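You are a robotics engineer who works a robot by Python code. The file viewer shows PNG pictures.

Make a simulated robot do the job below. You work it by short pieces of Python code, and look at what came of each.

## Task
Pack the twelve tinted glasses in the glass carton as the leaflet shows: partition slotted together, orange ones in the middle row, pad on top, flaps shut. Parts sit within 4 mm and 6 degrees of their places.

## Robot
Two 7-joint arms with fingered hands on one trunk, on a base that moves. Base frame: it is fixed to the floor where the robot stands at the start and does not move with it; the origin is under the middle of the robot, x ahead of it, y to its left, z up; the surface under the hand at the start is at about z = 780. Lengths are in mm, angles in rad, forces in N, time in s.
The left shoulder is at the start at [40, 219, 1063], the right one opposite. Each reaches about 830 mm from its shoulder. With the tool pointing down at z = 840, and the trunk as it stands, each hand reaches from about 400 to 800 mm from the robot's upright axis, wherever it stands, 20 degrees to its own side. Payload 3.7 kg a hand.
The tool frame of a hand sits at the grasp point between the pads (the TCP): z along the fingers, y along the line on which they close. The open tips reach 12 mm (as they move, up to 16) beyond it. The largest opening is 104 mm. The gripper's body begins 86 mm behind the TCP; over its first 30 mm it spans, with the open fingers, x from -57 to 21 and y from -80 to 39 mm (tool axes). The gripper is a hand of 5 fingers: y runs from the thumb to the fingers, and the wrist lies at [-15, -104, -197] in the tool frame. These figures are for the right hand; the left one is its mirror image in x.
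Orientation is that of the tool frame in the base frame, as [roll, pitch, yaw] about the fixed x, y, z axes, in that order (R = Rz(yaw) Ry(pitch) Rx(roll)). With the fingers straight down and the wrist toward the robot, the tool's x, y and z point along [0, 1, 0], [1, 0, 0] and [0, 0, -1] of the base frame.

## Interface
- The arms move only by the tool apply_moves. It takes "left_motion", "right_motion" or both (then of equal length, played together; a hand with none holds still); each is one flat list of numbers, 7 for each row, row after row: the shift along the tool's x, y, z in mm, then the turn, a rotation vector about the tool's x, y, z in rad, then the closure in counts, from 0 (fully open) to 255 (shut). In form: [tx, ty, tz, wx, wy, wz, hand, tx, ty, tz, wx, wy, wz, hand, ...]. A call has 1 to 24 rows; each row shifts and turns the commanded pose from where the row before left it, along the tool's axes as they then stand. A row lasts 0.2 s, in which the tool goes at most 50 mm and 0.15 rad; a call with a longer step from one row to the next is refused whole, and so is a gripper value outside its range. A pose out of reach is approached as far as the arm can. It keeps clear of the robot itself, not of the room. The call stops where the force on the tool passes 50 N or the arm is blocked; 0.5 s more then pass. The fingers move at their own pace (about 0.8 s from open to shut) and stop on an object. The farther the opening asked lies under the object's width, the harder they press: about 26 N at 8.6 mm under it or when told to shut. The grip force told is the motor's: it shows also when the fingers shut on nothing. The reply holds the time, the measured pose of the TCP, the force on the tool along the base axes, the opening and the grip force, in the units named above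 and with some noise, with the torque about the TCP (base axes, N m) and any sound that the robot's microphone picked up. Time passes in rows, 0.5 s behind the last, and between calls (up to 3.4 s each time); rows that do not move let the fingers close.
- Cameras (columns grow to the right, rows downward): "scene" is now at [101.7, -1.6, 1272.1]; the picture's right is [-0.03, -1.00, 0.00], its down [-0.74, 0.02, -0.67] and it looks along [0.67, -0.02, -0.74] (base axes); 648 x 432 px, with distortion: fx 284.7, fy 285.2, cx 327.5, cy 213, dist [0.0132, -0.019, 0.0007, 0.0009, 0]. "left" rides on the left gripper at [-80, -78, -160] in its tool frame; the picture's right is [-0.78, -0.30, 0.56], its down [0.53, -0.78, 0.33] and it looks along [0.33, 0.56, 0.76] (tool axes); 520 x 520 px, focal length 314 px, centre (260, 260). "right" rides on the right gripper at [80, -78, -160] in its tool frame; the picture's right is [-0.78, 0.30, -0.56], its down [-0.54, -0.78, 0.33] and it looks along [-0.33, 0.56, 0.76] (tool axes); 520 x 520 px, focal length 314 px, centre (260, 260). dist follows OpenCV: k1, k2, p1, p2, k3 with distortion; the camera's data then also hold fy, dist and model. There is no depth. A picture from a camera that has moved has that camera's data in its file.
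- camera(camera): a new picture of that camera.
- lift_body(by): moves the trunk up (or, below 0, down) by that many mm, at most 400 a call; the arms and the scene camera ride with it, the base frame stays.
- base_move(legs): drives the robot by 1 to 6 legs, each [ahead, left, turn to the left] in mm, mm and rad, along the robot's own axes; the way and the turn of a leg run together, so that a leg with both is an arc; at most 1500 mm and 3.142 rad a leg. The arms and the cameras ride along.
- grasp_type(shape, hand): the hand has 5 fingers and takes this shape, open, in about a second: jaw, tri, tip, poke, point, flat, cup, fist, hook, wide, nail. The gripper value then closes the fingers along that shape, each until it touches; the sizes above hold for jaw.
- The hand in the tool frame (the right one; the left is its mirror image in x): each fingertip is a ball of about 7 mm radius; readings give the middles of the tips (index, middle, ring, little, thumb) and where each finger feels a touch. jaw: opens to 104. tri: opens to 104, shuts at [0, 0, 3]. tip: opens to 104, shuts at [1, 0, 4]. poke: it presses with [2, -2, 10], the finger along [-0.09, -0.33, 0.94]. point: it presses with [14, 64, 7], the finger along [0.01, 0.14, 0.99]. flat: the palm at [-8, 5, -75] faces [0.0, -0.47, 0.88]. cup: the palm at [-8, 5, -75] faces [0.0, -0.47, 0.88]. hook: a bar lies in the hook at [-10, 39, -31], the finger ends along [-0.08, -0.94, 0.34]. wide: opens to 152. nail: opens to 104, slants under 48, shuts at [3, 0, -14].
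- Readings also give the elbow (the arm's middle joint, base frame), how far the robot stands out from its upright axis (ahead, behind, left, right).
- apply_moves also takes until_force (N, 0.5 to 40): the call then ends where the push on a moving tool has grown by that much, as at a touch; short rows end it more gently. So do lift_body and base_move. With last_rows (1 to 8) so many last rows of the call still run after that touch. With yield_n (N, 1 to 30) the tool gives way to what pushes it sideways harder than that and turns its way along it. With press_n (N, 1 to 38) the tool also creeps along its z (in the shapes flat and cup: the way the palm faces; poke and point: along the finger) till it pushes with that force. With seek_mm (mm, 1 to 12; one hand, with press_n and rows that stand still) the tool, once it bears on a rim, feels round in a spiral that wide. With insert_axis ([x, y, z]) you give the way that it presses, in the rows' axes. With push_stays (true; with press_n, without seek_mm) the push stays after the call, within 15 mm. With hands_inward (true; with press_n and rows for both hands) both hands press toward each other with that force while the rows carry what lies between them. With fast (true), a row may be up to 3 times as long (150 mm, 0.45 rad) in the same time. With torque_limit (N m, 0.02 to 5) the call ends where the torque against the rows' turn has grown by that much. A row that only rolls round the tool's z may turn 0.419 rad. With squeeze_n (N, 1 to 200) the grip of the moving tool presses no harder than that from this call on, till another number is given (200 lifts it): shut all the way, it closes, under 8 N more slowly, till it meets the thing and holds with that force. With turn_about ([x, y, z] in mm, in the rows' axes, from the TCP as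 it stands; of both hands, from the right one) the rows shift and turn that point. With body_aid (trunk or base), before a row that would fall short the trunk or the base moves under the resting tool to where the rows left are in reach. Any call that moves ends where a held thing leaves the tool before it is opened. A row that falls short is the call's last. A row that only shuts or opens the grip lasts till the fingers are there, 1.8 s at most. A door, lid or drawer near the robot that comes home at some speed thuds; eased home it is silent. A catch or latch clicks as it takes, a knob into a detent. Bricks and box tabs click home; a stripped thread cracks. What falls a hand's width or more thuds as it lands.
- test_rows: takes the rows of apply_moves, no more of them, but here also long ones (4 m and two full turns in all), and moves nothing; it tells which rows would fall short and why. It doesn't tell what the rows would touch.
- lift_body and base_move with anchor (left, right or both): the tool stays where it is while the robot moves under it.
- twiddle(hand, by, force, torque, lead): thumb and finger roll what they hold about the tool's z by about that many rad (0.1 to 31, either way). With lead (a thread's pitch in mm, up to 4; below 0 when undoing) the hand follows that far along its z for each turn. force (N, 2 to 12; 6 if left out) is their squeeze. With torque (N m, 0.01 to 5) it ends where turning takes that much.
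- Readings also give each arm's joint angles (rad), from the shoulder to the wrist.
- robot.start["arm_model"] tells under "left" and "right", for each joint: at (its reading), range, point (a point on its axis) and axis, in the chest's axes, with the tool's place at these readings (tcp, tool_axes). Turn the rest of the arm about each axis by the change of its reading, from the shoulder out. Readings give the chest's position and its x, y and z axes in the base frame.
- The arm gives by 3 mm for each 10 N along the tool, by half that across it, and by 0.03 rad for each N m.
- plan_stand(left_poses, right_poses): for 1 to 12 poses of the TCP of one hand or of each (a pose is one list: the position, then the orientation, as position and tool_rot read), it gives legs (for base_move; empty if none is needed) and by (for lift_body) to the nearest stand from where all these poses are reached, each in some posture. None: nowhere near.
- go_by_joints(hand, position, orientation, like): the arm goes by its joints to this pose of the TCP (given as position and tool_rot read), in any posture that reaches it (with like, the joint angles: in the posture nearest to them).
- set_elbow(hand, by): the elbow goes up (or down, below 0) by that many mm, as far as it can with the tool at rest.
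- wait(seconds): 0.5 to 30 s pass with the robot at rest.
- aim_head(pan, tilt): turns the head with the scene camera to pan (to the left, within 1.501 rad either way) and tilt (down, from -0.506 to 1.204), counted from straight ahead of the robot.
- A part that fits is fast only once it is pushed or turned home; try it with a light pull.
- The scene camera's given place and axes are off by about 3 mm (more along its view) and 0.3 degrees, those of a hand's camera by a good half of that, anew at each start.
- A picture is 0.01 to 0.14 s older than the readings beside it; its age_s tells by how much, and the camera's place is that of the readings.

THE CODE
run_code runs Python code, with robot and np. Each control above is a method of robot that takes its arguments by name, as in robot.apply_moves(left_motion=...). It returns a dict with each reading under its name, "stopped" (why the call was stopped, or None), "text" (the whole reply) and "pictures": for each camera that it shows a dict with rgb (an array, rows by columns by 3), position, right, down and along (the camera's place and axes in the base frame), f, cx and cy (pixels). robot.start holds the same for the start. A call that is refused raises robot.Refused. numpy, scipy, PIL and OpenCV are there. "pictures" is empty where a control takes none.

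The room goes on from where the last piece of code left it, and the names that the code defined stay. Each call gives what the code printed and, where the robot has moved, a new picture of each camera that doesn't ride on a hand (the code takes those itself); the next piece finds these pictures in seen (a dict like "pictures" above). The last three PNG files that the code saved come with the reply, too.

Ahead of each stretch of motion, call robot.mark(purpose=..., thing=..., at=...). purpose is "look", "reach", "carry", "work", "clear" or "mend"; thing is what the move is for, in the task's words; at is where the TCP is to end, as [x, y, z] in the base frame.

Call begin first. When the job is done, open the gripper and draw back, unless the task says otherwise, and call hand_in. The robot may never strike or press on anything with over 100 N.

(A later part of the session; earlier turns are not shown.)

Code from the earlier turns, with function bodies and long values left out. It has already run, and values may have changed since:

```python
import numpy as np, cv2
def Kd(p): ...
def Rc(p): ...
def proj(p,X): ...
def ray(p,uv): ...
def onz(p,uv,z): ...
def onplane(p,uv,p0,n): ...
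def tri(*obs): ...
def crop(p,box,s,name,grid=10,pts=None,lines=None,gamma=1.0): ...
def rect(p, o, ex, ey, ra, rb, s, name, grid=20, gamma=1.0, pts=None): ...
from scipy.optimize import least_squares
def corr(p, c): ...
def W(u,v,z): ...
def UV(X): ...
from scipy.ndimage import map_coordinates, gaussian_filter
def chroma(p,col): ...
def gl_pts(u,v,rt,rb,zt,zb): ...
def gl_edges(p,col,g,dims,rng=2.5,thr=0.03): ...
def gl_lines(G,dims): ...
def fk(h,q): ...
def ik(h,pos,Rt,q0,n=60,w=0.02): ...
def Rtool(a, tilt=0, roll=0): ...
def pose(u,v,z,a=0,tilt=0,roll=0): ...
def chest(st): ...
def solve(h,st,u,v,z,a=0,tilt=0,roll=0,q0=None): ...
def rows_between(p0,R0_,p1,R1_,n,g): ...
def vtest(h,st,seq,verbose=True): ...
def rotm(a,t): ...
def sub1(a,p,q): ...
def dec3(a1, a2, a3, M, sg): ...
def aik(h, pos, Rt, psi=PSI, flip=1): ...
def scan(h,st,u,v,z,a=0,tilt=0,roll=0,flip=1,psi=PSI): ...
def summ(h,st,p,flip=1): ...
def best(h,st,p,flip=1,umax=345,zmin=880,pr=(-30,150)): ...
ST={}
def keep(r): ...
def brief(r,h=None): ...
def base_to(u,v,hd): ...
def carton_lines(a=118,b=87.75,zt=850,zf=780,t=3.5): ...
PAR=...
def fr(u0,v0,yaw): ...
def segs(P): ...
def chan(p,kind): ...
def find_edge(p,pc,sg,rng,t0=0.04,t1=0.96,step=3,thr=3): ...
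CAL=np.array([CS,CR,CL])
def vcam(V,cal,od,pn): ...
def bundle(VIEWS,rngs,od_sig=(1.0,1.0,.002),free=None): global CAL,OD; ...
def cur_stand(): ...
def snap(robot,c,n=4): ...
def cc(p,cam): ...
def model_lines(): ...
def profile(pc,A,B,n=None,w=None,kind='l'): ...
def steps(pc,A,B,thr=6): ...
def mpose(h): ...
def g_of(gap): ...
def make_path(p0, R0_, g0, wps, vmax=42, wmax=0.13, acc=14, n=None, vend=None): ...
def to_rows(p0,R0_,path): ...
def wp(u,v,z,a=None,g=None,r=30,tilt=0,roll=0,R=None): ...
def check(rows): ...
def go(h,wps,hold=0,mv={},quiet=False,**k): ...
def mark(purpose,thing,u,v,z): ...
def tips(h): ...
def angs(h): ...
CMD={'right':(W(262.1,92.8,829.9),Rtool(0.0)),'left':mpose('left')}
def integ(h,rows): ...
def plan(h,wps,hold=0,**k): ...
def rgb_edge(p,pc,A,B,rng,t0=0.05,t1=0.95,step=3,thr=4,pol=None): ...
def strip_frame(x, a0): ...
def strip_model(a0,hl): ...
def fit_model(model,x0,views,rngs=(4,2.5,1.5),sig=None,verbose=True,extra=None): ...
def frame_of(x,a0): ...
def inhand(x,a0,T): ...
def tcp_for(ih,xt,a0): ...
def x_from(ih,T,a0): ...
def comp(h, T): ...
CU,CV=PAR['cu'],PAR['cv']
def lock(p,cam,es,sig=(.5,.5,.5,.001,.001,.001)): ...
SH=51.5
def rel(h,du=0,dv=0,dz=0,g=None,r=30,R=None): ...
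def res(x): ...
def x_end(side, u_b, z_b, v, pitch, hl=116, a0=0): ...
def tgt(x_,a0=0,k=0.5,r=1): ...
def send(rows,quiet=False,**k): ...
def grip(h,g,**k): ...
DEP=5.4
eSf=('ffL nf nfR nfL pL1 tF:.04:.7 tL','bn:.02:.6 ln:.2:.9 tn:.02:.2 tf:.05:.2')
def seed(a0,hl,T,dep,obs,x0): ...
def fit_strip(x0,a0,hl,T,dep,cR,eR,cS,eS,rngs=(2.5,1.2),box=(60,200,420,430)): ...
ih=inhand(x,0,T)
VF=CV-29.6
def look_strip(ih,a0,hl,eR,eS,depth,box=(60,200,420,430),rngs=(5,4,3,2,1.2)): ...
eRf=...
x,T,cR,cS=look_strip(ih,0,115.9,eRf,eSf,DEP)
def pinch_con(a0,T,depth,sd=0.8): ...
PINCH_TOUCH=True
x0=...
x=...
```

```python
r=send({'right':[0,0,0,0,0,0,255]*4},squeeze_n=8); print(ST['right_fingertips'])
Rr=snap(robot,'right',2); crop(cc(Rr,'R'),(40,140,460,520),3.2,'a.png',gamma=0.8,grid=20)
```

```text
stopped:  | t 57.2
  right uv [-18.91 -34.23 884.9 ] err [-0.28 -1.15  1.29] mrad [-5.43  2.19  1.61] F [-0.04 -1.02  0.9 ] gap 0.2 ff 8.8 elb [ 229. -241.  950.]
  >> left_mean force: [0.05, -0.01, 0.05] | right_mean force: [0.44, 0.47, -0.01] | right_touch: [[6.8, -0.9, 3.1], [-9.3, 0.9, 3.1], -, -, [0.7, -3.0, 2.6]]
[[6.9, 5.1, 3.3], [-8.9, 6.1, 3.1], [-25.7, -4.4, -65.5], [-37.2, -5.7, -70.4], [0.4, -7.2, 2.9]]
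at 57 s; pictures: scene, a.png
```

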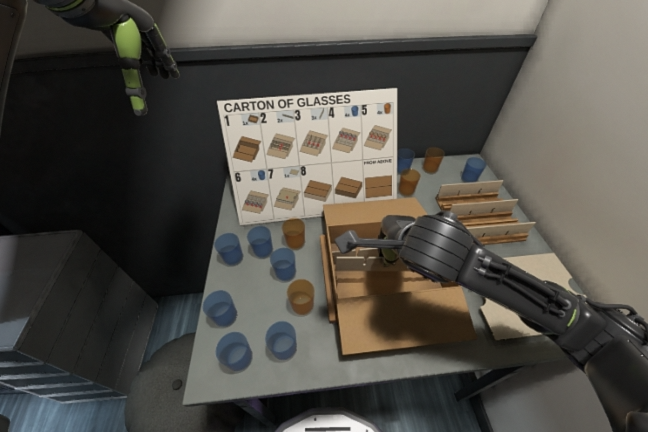

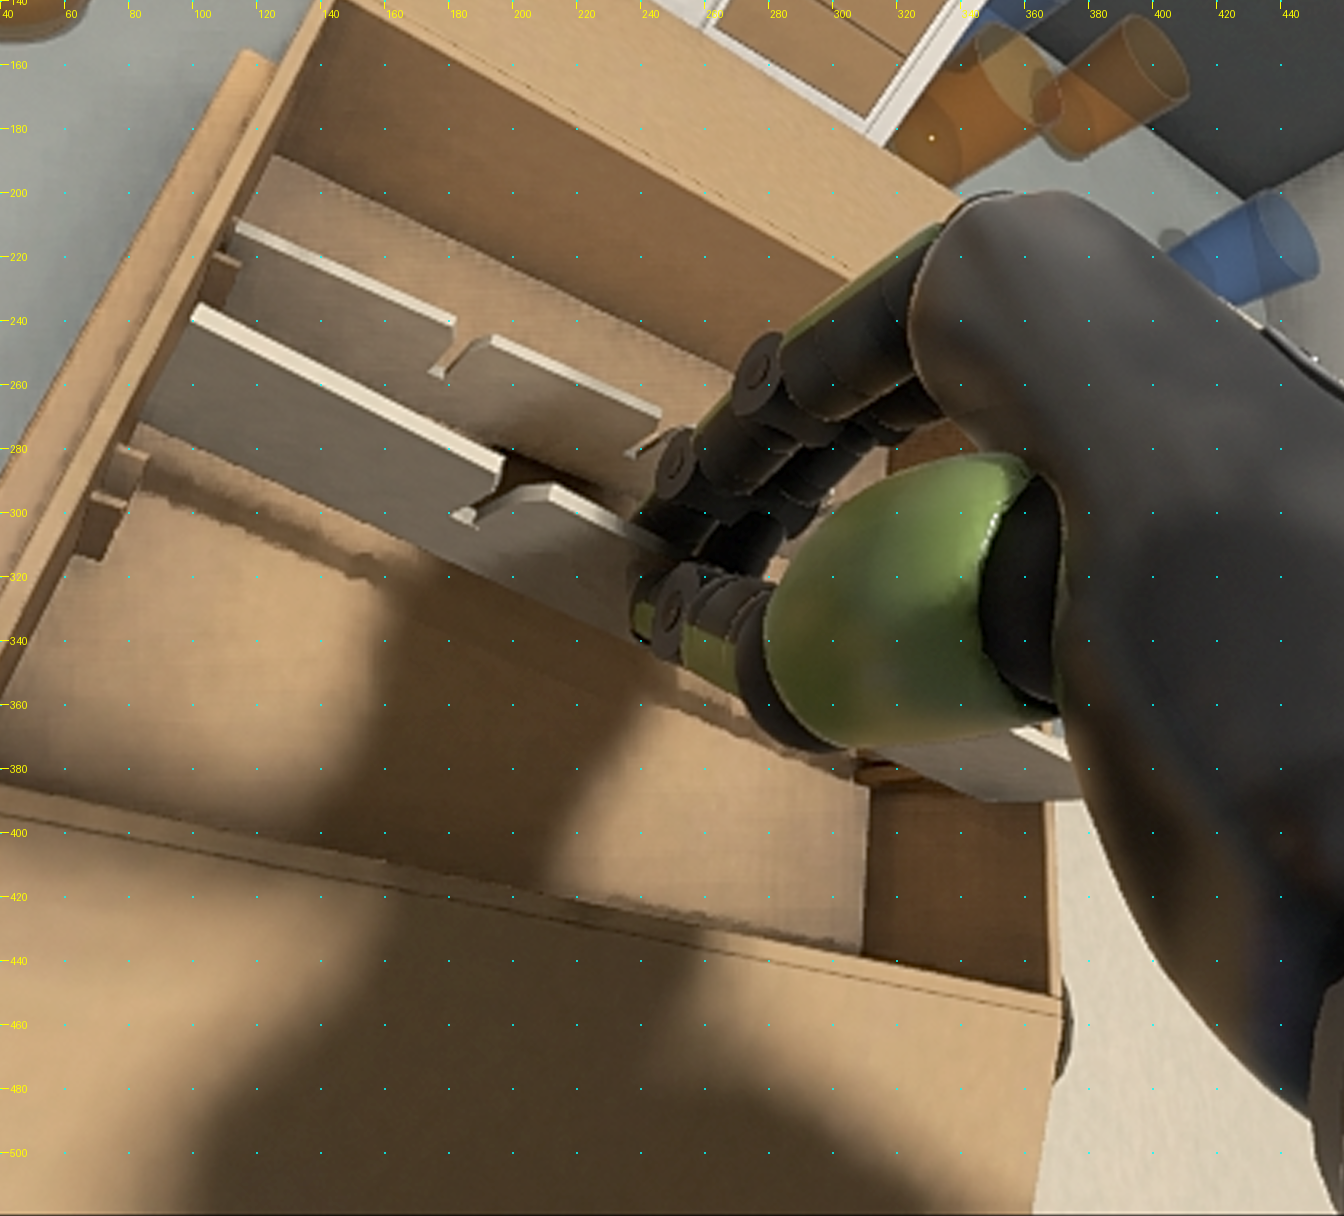

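```python
T=mpose('right'); Rr=snap(robot,'right',3); Ss=snap(robot,'scene',3); cR=lock(Rr,'R',eRf[0]); cS=lock(Ss,'S',eSf[0])
x0=seed(0,115.9,T,DEP,[(cR,(-116,-1.5,0),(99,239.3)),(cR,(-64,1.5,0),(197.3,283)),(cR,(-54.6,1.5,0),(213,291)),(cR,(116,-1.5,-SH),(347,390))],[-3,-35,890,-5,0,0])
eR5='tn:.02:.2 tn:.28:.36 tf:.02:.2 tf:.28:.36 tn:.8:.86 tf:.8:.86 bn:.04:.38 bn:.75:.95 le:.2:.8 ln:.1:.8 rn:.45:.9'
x=fit_strip(x0,0,115.9,T,DEP,cR,eR5,cS,'bn:.02:.6 tn:.02:.2 tf:.05:.2')
```

```text
lock R [ 0.82 -0.12  0.16] [0.4  1.45 0.3 ]  rimF:0.0 rimR:-0.1 rimL:0.1 rimL:-0.1 flR:-0.2 ff:-0.1 ffL:-0.0
lock S [ 0.19 -0.28 -0.09] [ 0.13 -0.16 -0.24]  ffL:0.1 nf:0.3 nfR:-0.2 nfL:0.0 pL1:-0.2 tF:-0.3 tL:-0.0
seed [ -0.27 -37.9  890.5   -4.65   3.09   2.9 ] [ 0.51  0.27  0.33  0.19 -1.05 -0.45 -0.11 -0.04  0.2  -0.7 ]
 tn:0.2(20) tn:0.1(6) tf:0.1(20) tf:0.2(8) tn:0.1(6) tf:0.1(5) bn:-0.0(28) bn:0.1(15) le:0.1(3) ln:0.1(8) rn:-0.0(7) bn:0.2(20) tn:0.2(7) tf:0.3(5) [ 0.42 -1.12]
fit [ -0.39 -37.97 890.82  -4.51   2.39   2.97  51.44 115.9 ] sd [0.2  0.22 0.43 0.07 0.16 0.14 0.29 0.19]
  end [-115.78  -28.86  896.83] [-118.27  -26.51  845.5 ]
  end [114.99 -47.08 884.81] [112.51 -44.73 833.49]
at 57 s; pictures: a.png, b.png
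```

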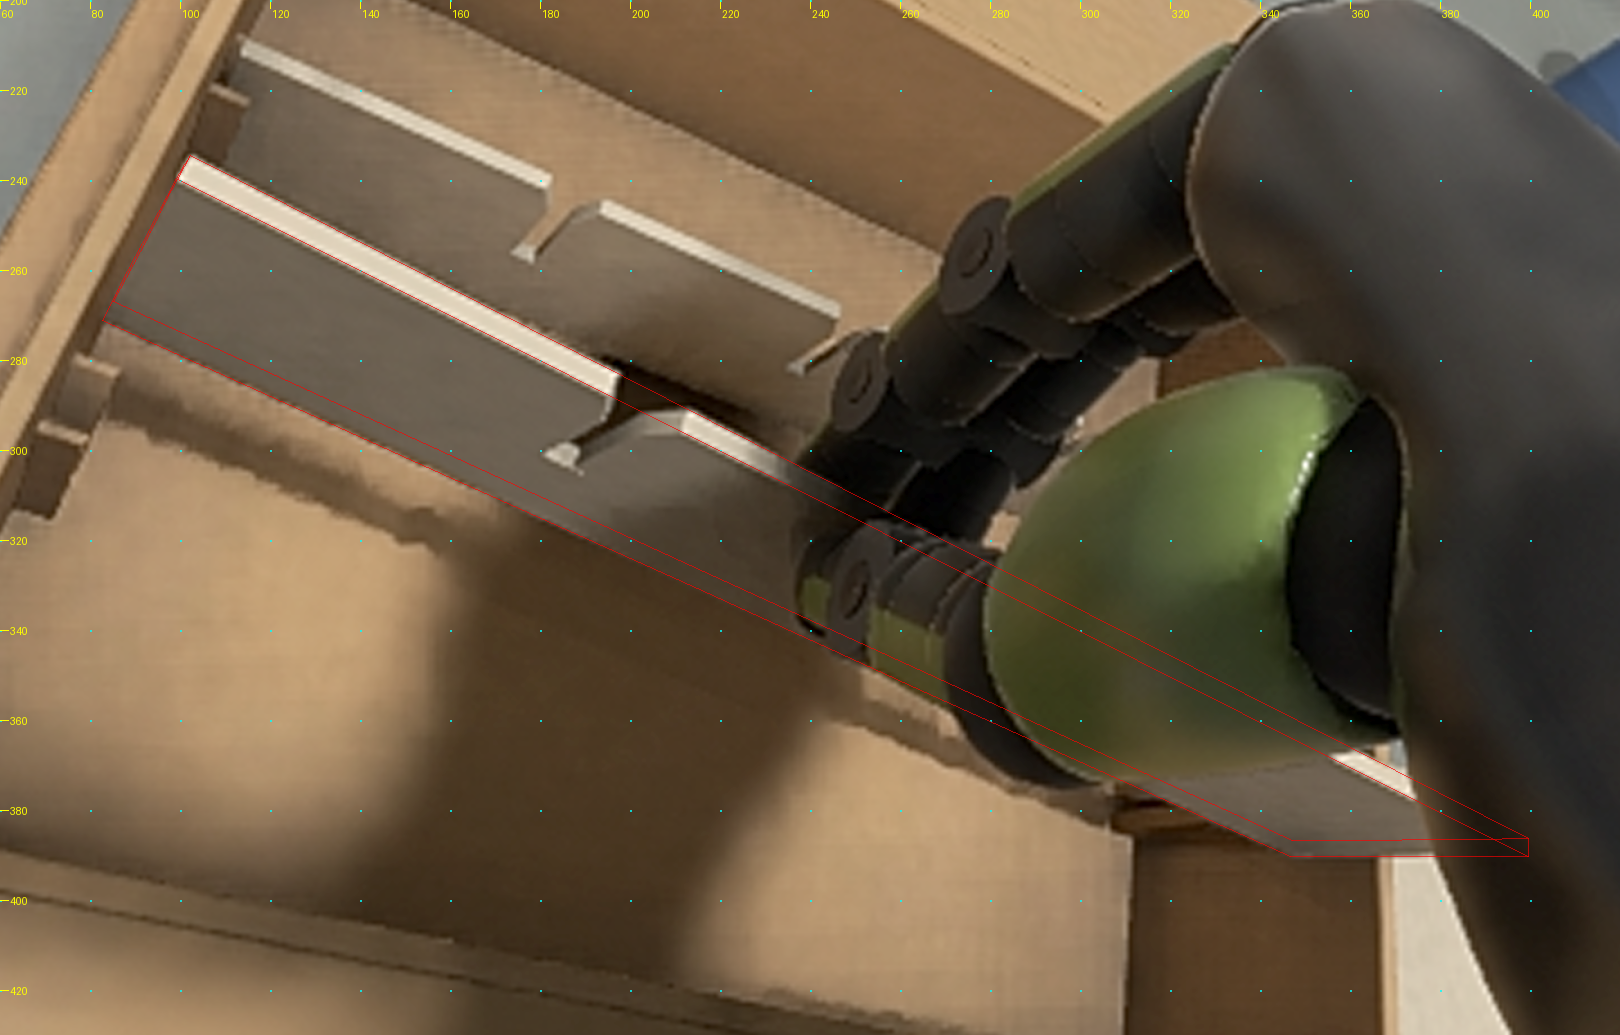

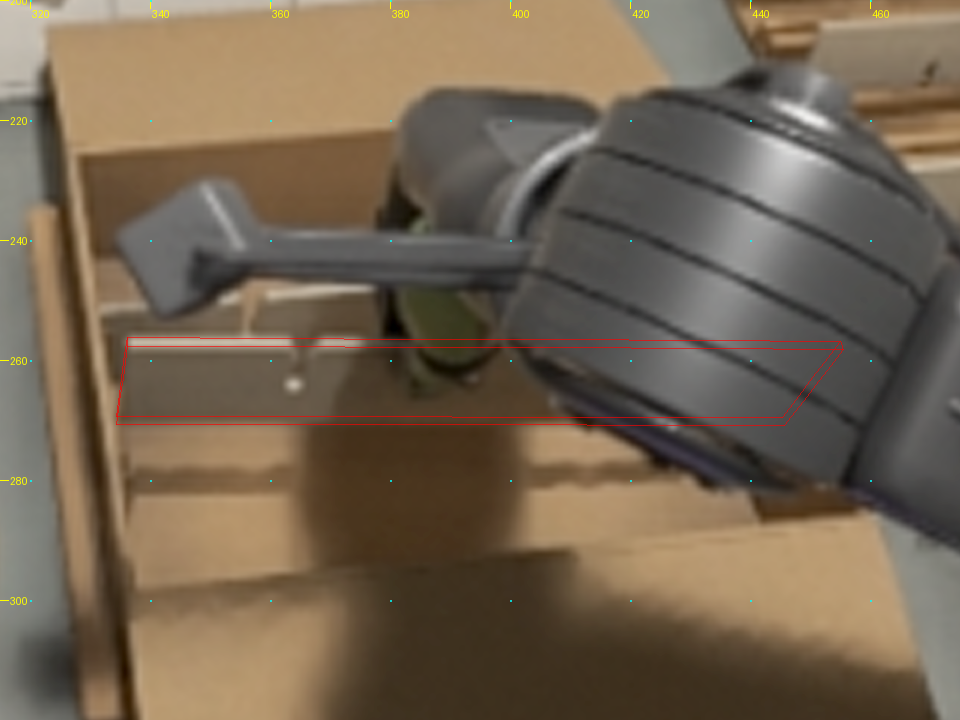

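```python
ih=inhand(x,0,T)
r=go('right',[tgt([CU+0.2,VF,833.5+SH,-0.5,0.5,0],k=0.5)],vmax=3,wmax=0.025,acc=2,hold=2)
eRf=(eRf[0],eR5)
x,T,cR,cS=look_strip(ih,0,115.9,eRf,eSf,DEP)
```

```text
stopped:  | t 58.7
  right uv [-22.08 -30.69 878.8 ] err [-0.38 -0.11  1.4 ] mrad [-2.65  2.78 -0.09] F [-0.86 -1.03  1.6 ] gap 0.2 ff 7.7 elb [ 226. -233.  952.]
  >> left_mean force: [-0.14, -0.29, -0.04] | right_mean force: [0.24, 0.0, -0.06] | right_touch: [[6.8, -0.8, 2.8], [-8.8, 0.2, 3.6], -, -, [0.3, -3.8, 3.2]]
lock R [0.17 0.42 0.04] [-0.73  0.06 -0.11]  rimF:-0.0 flR:-0.1 ff:0.0
lock S [-0.22 -0.23 -0.  ] [-0.04 -0.16 -0.44]  ffL:0.1 nf:0.3 nfR:-0.0 nfL:-0.1 pL1:0.0 tF:-0.2 tL:0.1
pred [ -3.65 -32.88 885.71  -0.51   0.35   0.16]
 tn:0.1(19) tn:0.0(7) tf:0.0(19) tf:0.2(7) tn:0.1(4) tf:0.4(4) bn:0.2(26) bn:-0.5(2) le:-0.1(3) ln:-0.0(8) bn:0.0(12) ln:-1.0(2) tn:0.4(6) tf:0.3(5) [-0.62 -0.6 ]
fit [ -3.89 -32.27 884.32  -0.16   0.33   2.22  51.51 115.9 ] sd [0.21 0.29 0.63 0.09 0.19 0.17 0.3  0.2 ]
  end [-119.7   -31.94  888.8 ] [-121.69  -31.64  837.33]
  end [111.93 -32.6  879.83] [109.93 -32.3  828.36]
at 59 s; pictures: scene, a.png, b.png
```

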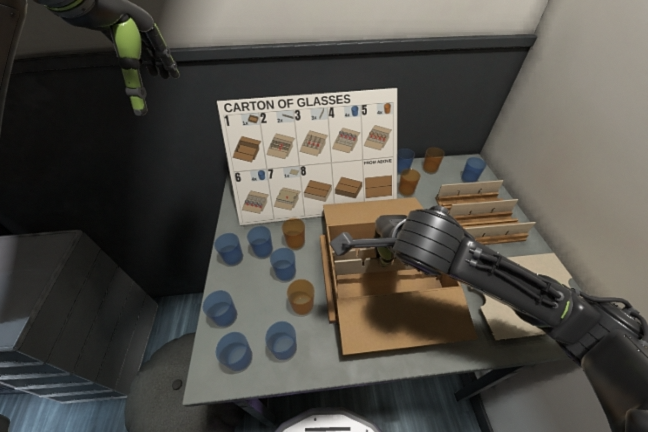

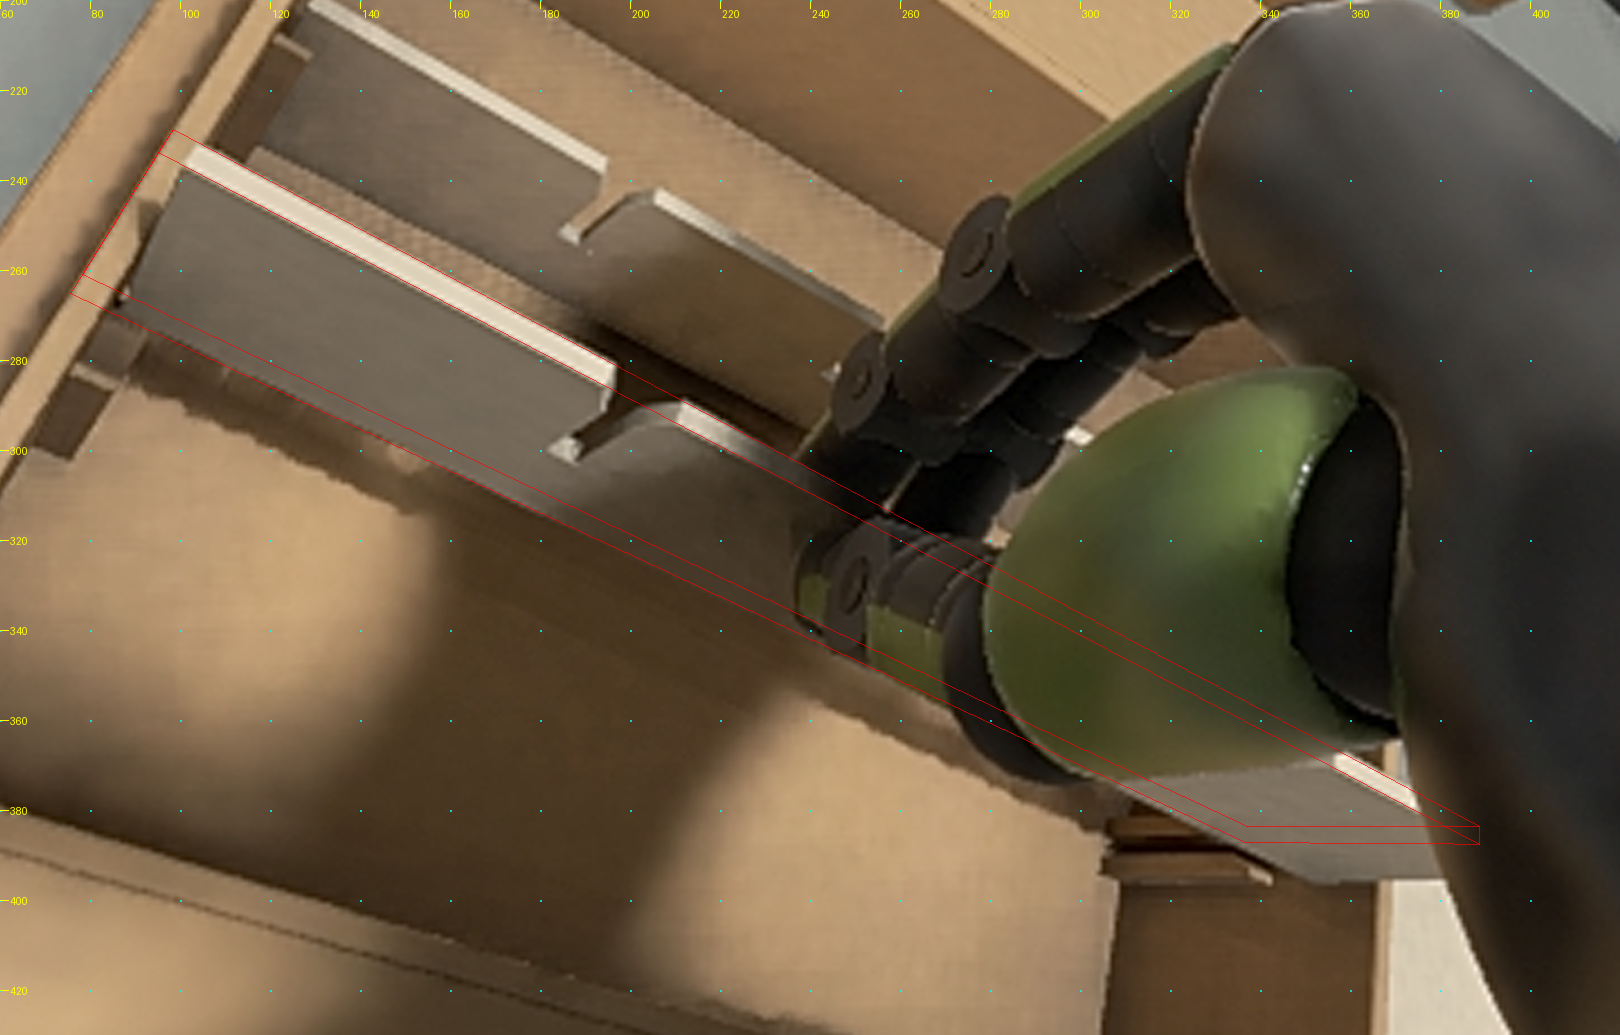

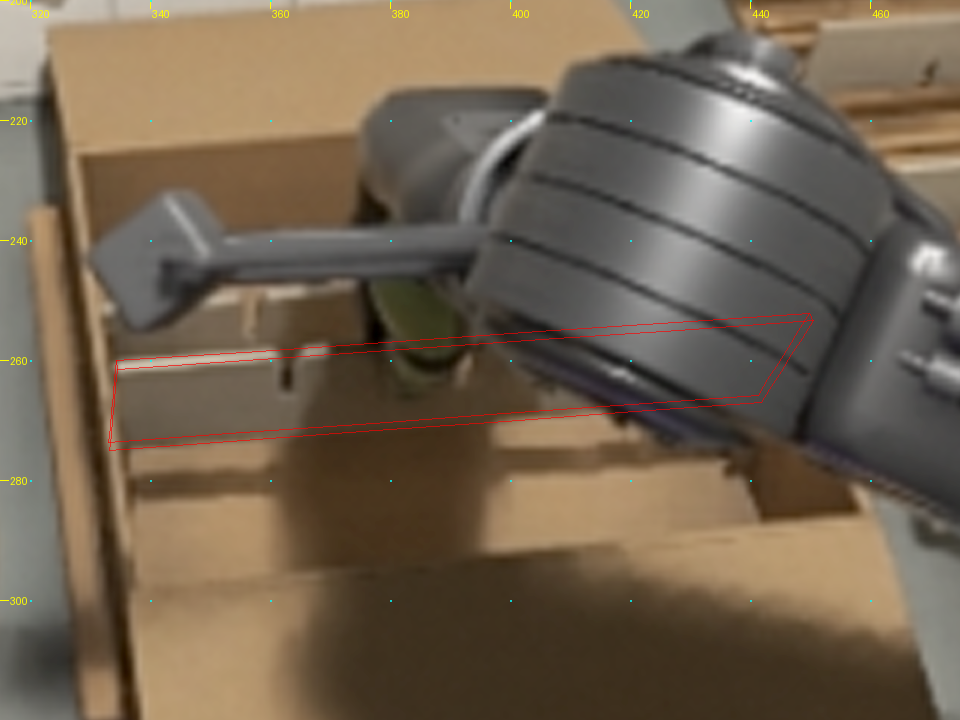

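```python
crop(cc(cR if False else snap(robot,'right',3),'R'),(20,140,420,480),4,'a.png',lines=model_lines()[:14],gamma=0.8,grid=20)
crop(cc(snap(robot,'scene',3),'S'),(305,190,495,370),8,'b.png',lines=model_lines(),gamma=0.8,grid=20)
```

```text
at 59 s; pictures: a.png, b.png
```

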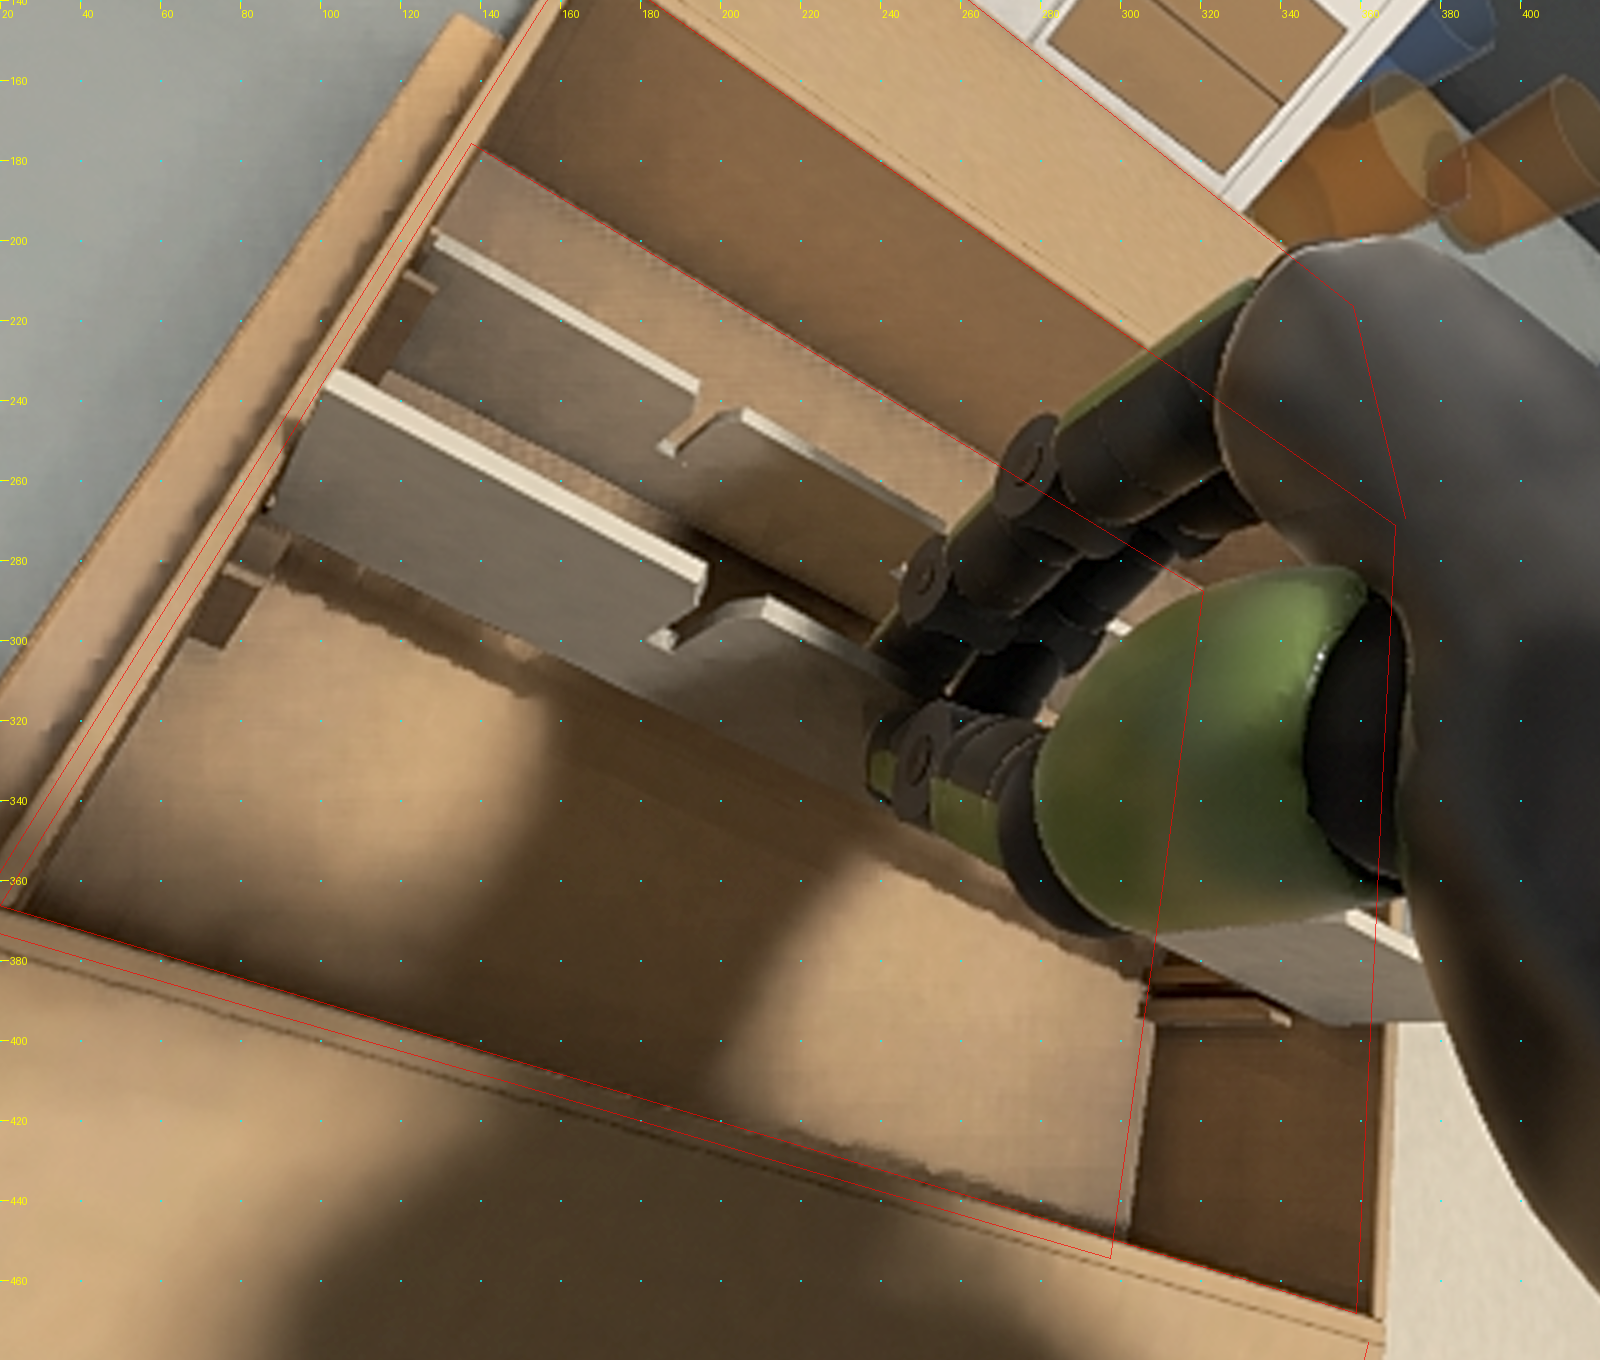

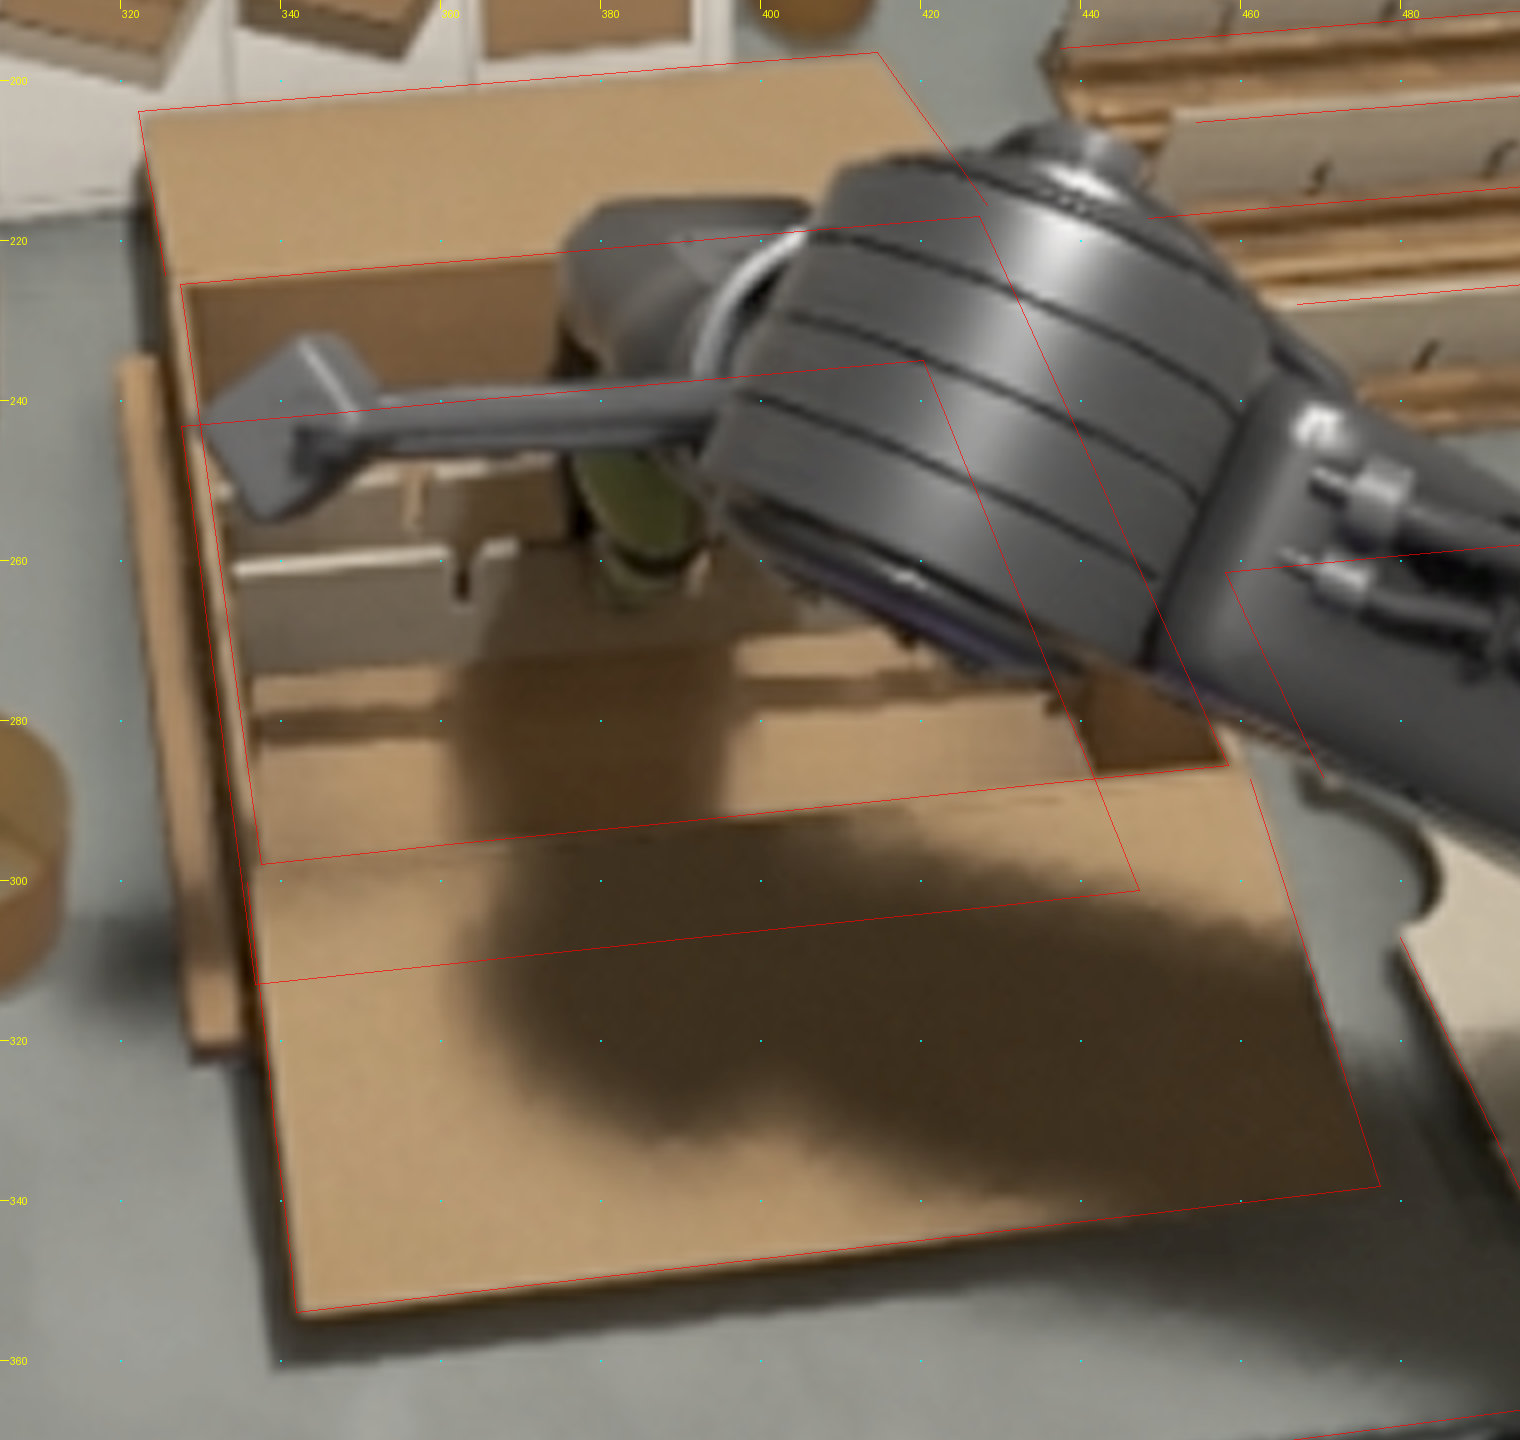

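```python
def lock(p,cam,es,sig=None,rngs=None,verbose=True):
    sig=sig or ((.5,.5,.5,.001,.001,.001) if cam=='S' else (1,1,1,.0025,.0025,.0025)); rngs=rngs or ((2.5,1.3) if cam=='S' else (5.5,3,1.3))
    D=segs(PAR); c=CAL['SRL'.index(cam)]; x=np.zeros(6)
    for rng in rngs:
        pc=corr(p,c+x); M=[]
        for e in es.split():
            e=e.split(':'); m=find_edge(p,pc,D[e[0]],rng,*[float(v) for v in e[1:]])
            if len(m)>=2: M.append((e[0],np.array([a[0] for a in m]),np.array([a[1] for a in m]),np.array([a[2] for a in m])))
        def res(x,rep=False):
            pc=corr(p,c+x); r=[]; o=''; f=max(0.4,rng/4)
            for e,t,xy,N in M:
                d=((proj(pc,D[e][0]+t[:,None]*(D[e][1]-D[e][0]))-xy)*N).sum(1)
                r+=list(f*np.sign(d)*np.sqrt(np.log1p((d/f)**2))/0.25*min(1,np.sqrt(4/len(d)))); o+=f' {e}:{np.median(d):.1f}'
            if rep: print('lock',cam,x[:3],1000*x[3:],o)
            return np.r_[r,x/np.array(sig)]
        x=least_squares(res,x,x_scale='jac').x
    if verbose: res(x,True)
    out=corr(p,c+x); out['nom']=corr(p,c); return out
def true_tool(h,pc):
    p,R_=mpose(h); n=pc['nom']; dR=Rc(pc).T@Rc(n)
    return pc['position']+dR@(p-n['position']),dR@R_
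def look_strip(ih,a0,hl,eR,eS,depth,box=(60,200,420,430),rngs=(5,4,3,2,1.2)):
    Rr=snap(robot,'right',3); Ss=snap(robot,'scene',3)
    cR=lock(Rr,'R',eR[0]); cS=lock(Ss,'S',eS[0]); T=true_tool('right',cR); x0=x_from(ih,T,a0); print('true tcp',UV(T[0]),'cmd',UV(CMD['right'][0]),'pred',x0)
    return fit_strip(x0,a0,hl,T,depth,cR,eR[1],cS,eS[1],rngs,box),T,cR,cS
x,T,cR,cS=look_strip(ih,0,115.9,eRf,eSf,DEP)
```

```text
lock R [-2.31 -0.97 -0.18] [ 0.32 -1.13  2.6 ]  rimF:-0.0 rimR:-0.1 rimL:0.1 rimL:-0.1 flR:-0.2 ff:-0.0 ffL:-0.0
lock S [-0.21 -0.23 -0.  ] [-0.01 -0.12 -0.35]  ffL:0.1 nf:0.3 nfR:0.0 nfL:-0.1 pL1:0.0 tF:-0.2 tL:0.1
true tcp [-24.69 -30.51 877.74] cmd [-21.7  -30.59 877.4 ] pred [ -6.25 -32.73 884.61  -0.59   0.39   0.29]
 tn:0.2(20) tn:0.1(9) tf:0.1(20) tf:0.3(8) tn:0.1(6) tf:0.1(6) bn:-0.1(23) bn:0.1(19) le:-0.0(3) ln:0.1(4) rn:-0.0(6) bn:0.2(12) ln:-0.9(2) tn:0.1(7) tf:0.6(5) [-0.61 -1.82]
fit [ -7.37 -32.79 885.75  -2.55   0.12  -2.75  51.46 115.92] sd [0.22 0.22 0.46 0.09 0.17 0.2  0.29 0.19]
  end [-123.04  -27.63  880.18] [-120.57  -27.63  828.78]
  end [108.3  -37.94 891.31] [110.77 -37.95 839.91]
at 59 s; pictures: a.png, b.png
```

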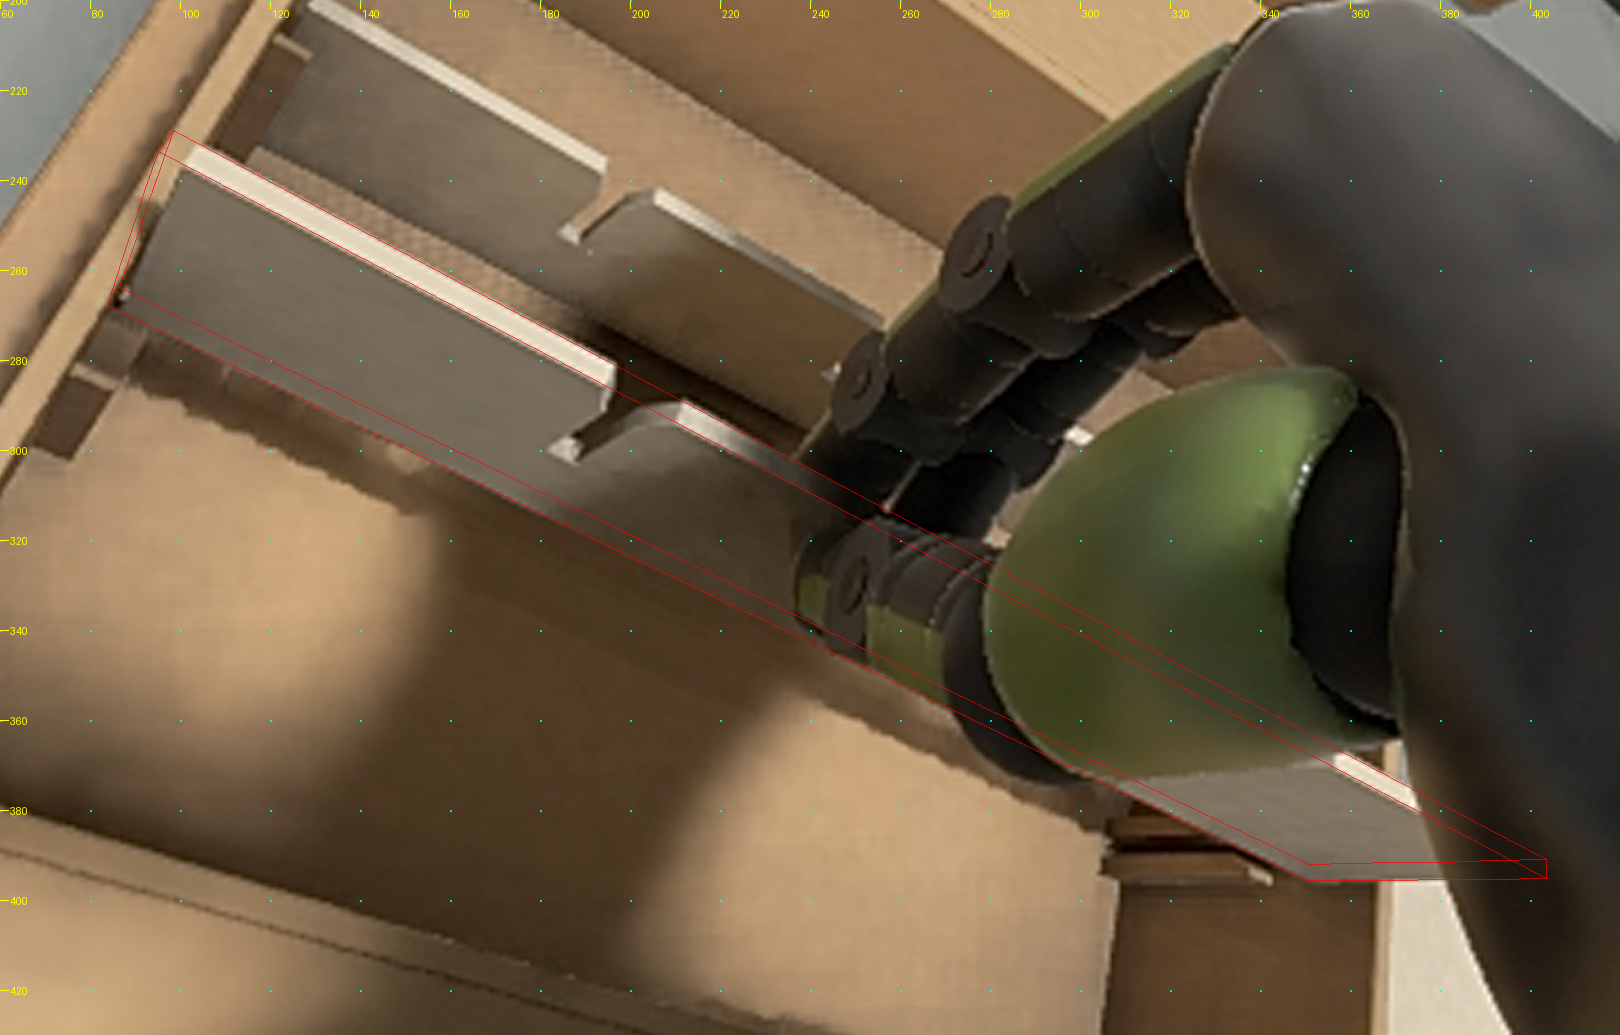

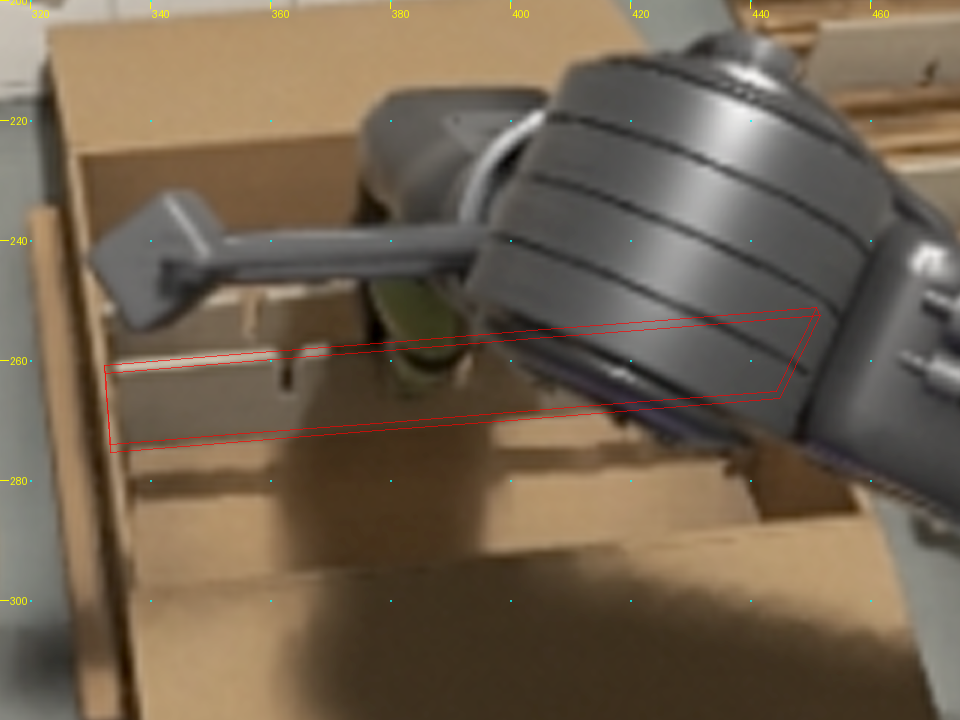

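```python
def rgb_edge(p,pc,A,B,rng,t0=0.05,t1=0.95,step=3,thr=4,pol=None):
    if '_g' not in p:
        a=p['rgb'].astype(float); a=np.stack([gaussian_filter(a[...,k],0.5) for k in range(3)],-1)
        p['_g']=-400*(a[...,0]-a[...,2])/(a[...,0]+a[...,2]+10); p['_b']=a[...,2]; p['_m']=a.mean(2)
    kind='m'
    if isinstance(pol,tuple): pol,kind=pol
    qa,qb=proj(pc,[A,B]); n_=int(np.clip(np.linalg.norm(qb-qa)*(t1-t0)/step,3,30)); ts=np.linspace(t0,t1,n_)
    X=A+ts[:,None]*(B-A); q=proj(pc,X); d=(qb-qa)/np.linalg.norm(qb-qa); n=np.array([-d[1],d[0]]); ss=np.arange(-rng,rng+.01,0.1); out=[]
    if pol is not None and (proj(pc,pol)[0]-qa)@n<0: n=-n
    def prof(c,q_):
        pr=0
        for o in(-1,0,1):
            xy=q_+ss[:,None]*n+o*d; pr=pr+map_coordinates(c,[xy[:,1],xy[:,0]],order=3,prefilter=False)/3
        return np.gradient(pr,0.1)
    for t,q_ in zip(ts,q):
        if q_.min()<4 or q_[0]>p['_g'].shape[1]-5 or q_[1]>p['_g'].shape[0]-5: continue
        g=prof(p['_'+kind],q_)
        if pol is None: g=abs(g)
        j=g.argmax()
        if g[j]>thr and 0<j<len(ss)-1:
            if kind=='g':   # refine on brightness when there is a clear brightness step at the same place
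                m_=abs(prof(p['_m'],q_)); w=abs(ss-ss[j])<=0.9; j2=np.where(w,m_,-1).argmax()
                if m_[j2]>10 and abs(ss[j2]-ss[j])<0.85: j=j2
            out.append((t,q_+ss[j]*n,n))
    return out
def strip_model(a0,hl):
    def m(x):
        F=strip_frame(x,a0); h=x[6] if len(x)>6 else SH; l=x[7] if len(x)>7 else hl; t=1.5; c=(F(0,-t,-h/2),'g')
        return dict(tn=(F(-l,-t,0),F(l,-t,0),(F(0,5,0),'b')),tf=(F(-l,t,0),F(l,t,0),(F(0,-5,0),'b')),bn=(F(-l,-t,-h),F(l,-t,-h),c),bf=(F(-l,t,-h),F(l,t,-h),c),
          ln=(F(-l,-t,0),F(-l,-t,-h),c),lf=(F(-l,t,0),F(-l,t,-h),c),rn=(F(l,-t,0),F(l,-t,-h),c),rf=(F(l,t,0),F(l,t,-h),c),
          le=(F(-l,-t,0),F(-l,t,0),(F(0,0,0),'g')),re=(F(l,-t,0),F(l,t,0),(F(0,0,0),'g')))
    return m
x=fit_strip(x_from(ih,T,0),0,115.9,T,DEP,cR,eR5,cS,eSf[1],rngs=(6,4,2.5,1.5))
```

```text
tn:0.2(20) tn:0.1(9) tf:0.1(20) tf:0.3(8) tn:0.1(6) tf:0.1(6) bn:0.2(30) bn:-0.2(19) le:0.0(3) ln:-0.3(4) rn:0.1(4) bn:-0.3(12) ln:1.0(2) tn:0.1(7) tf:0.6(5) [-0.57 -1.93]
fit [ -7.41 -32.85 885.89  -2.63   0.16  -2.91  51.48 115.91] sd [0.22 0.23 0.48 0.08 0.17 0.17 0.29 0.19]
  end [-123.05  -27.54  880.  ] [-120.43  -27.51  828.58]
  end [108.24 -38.16 891.78] [110.86 -38.14 840.36]
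at 59 s; pictures: a.png, b.png
```

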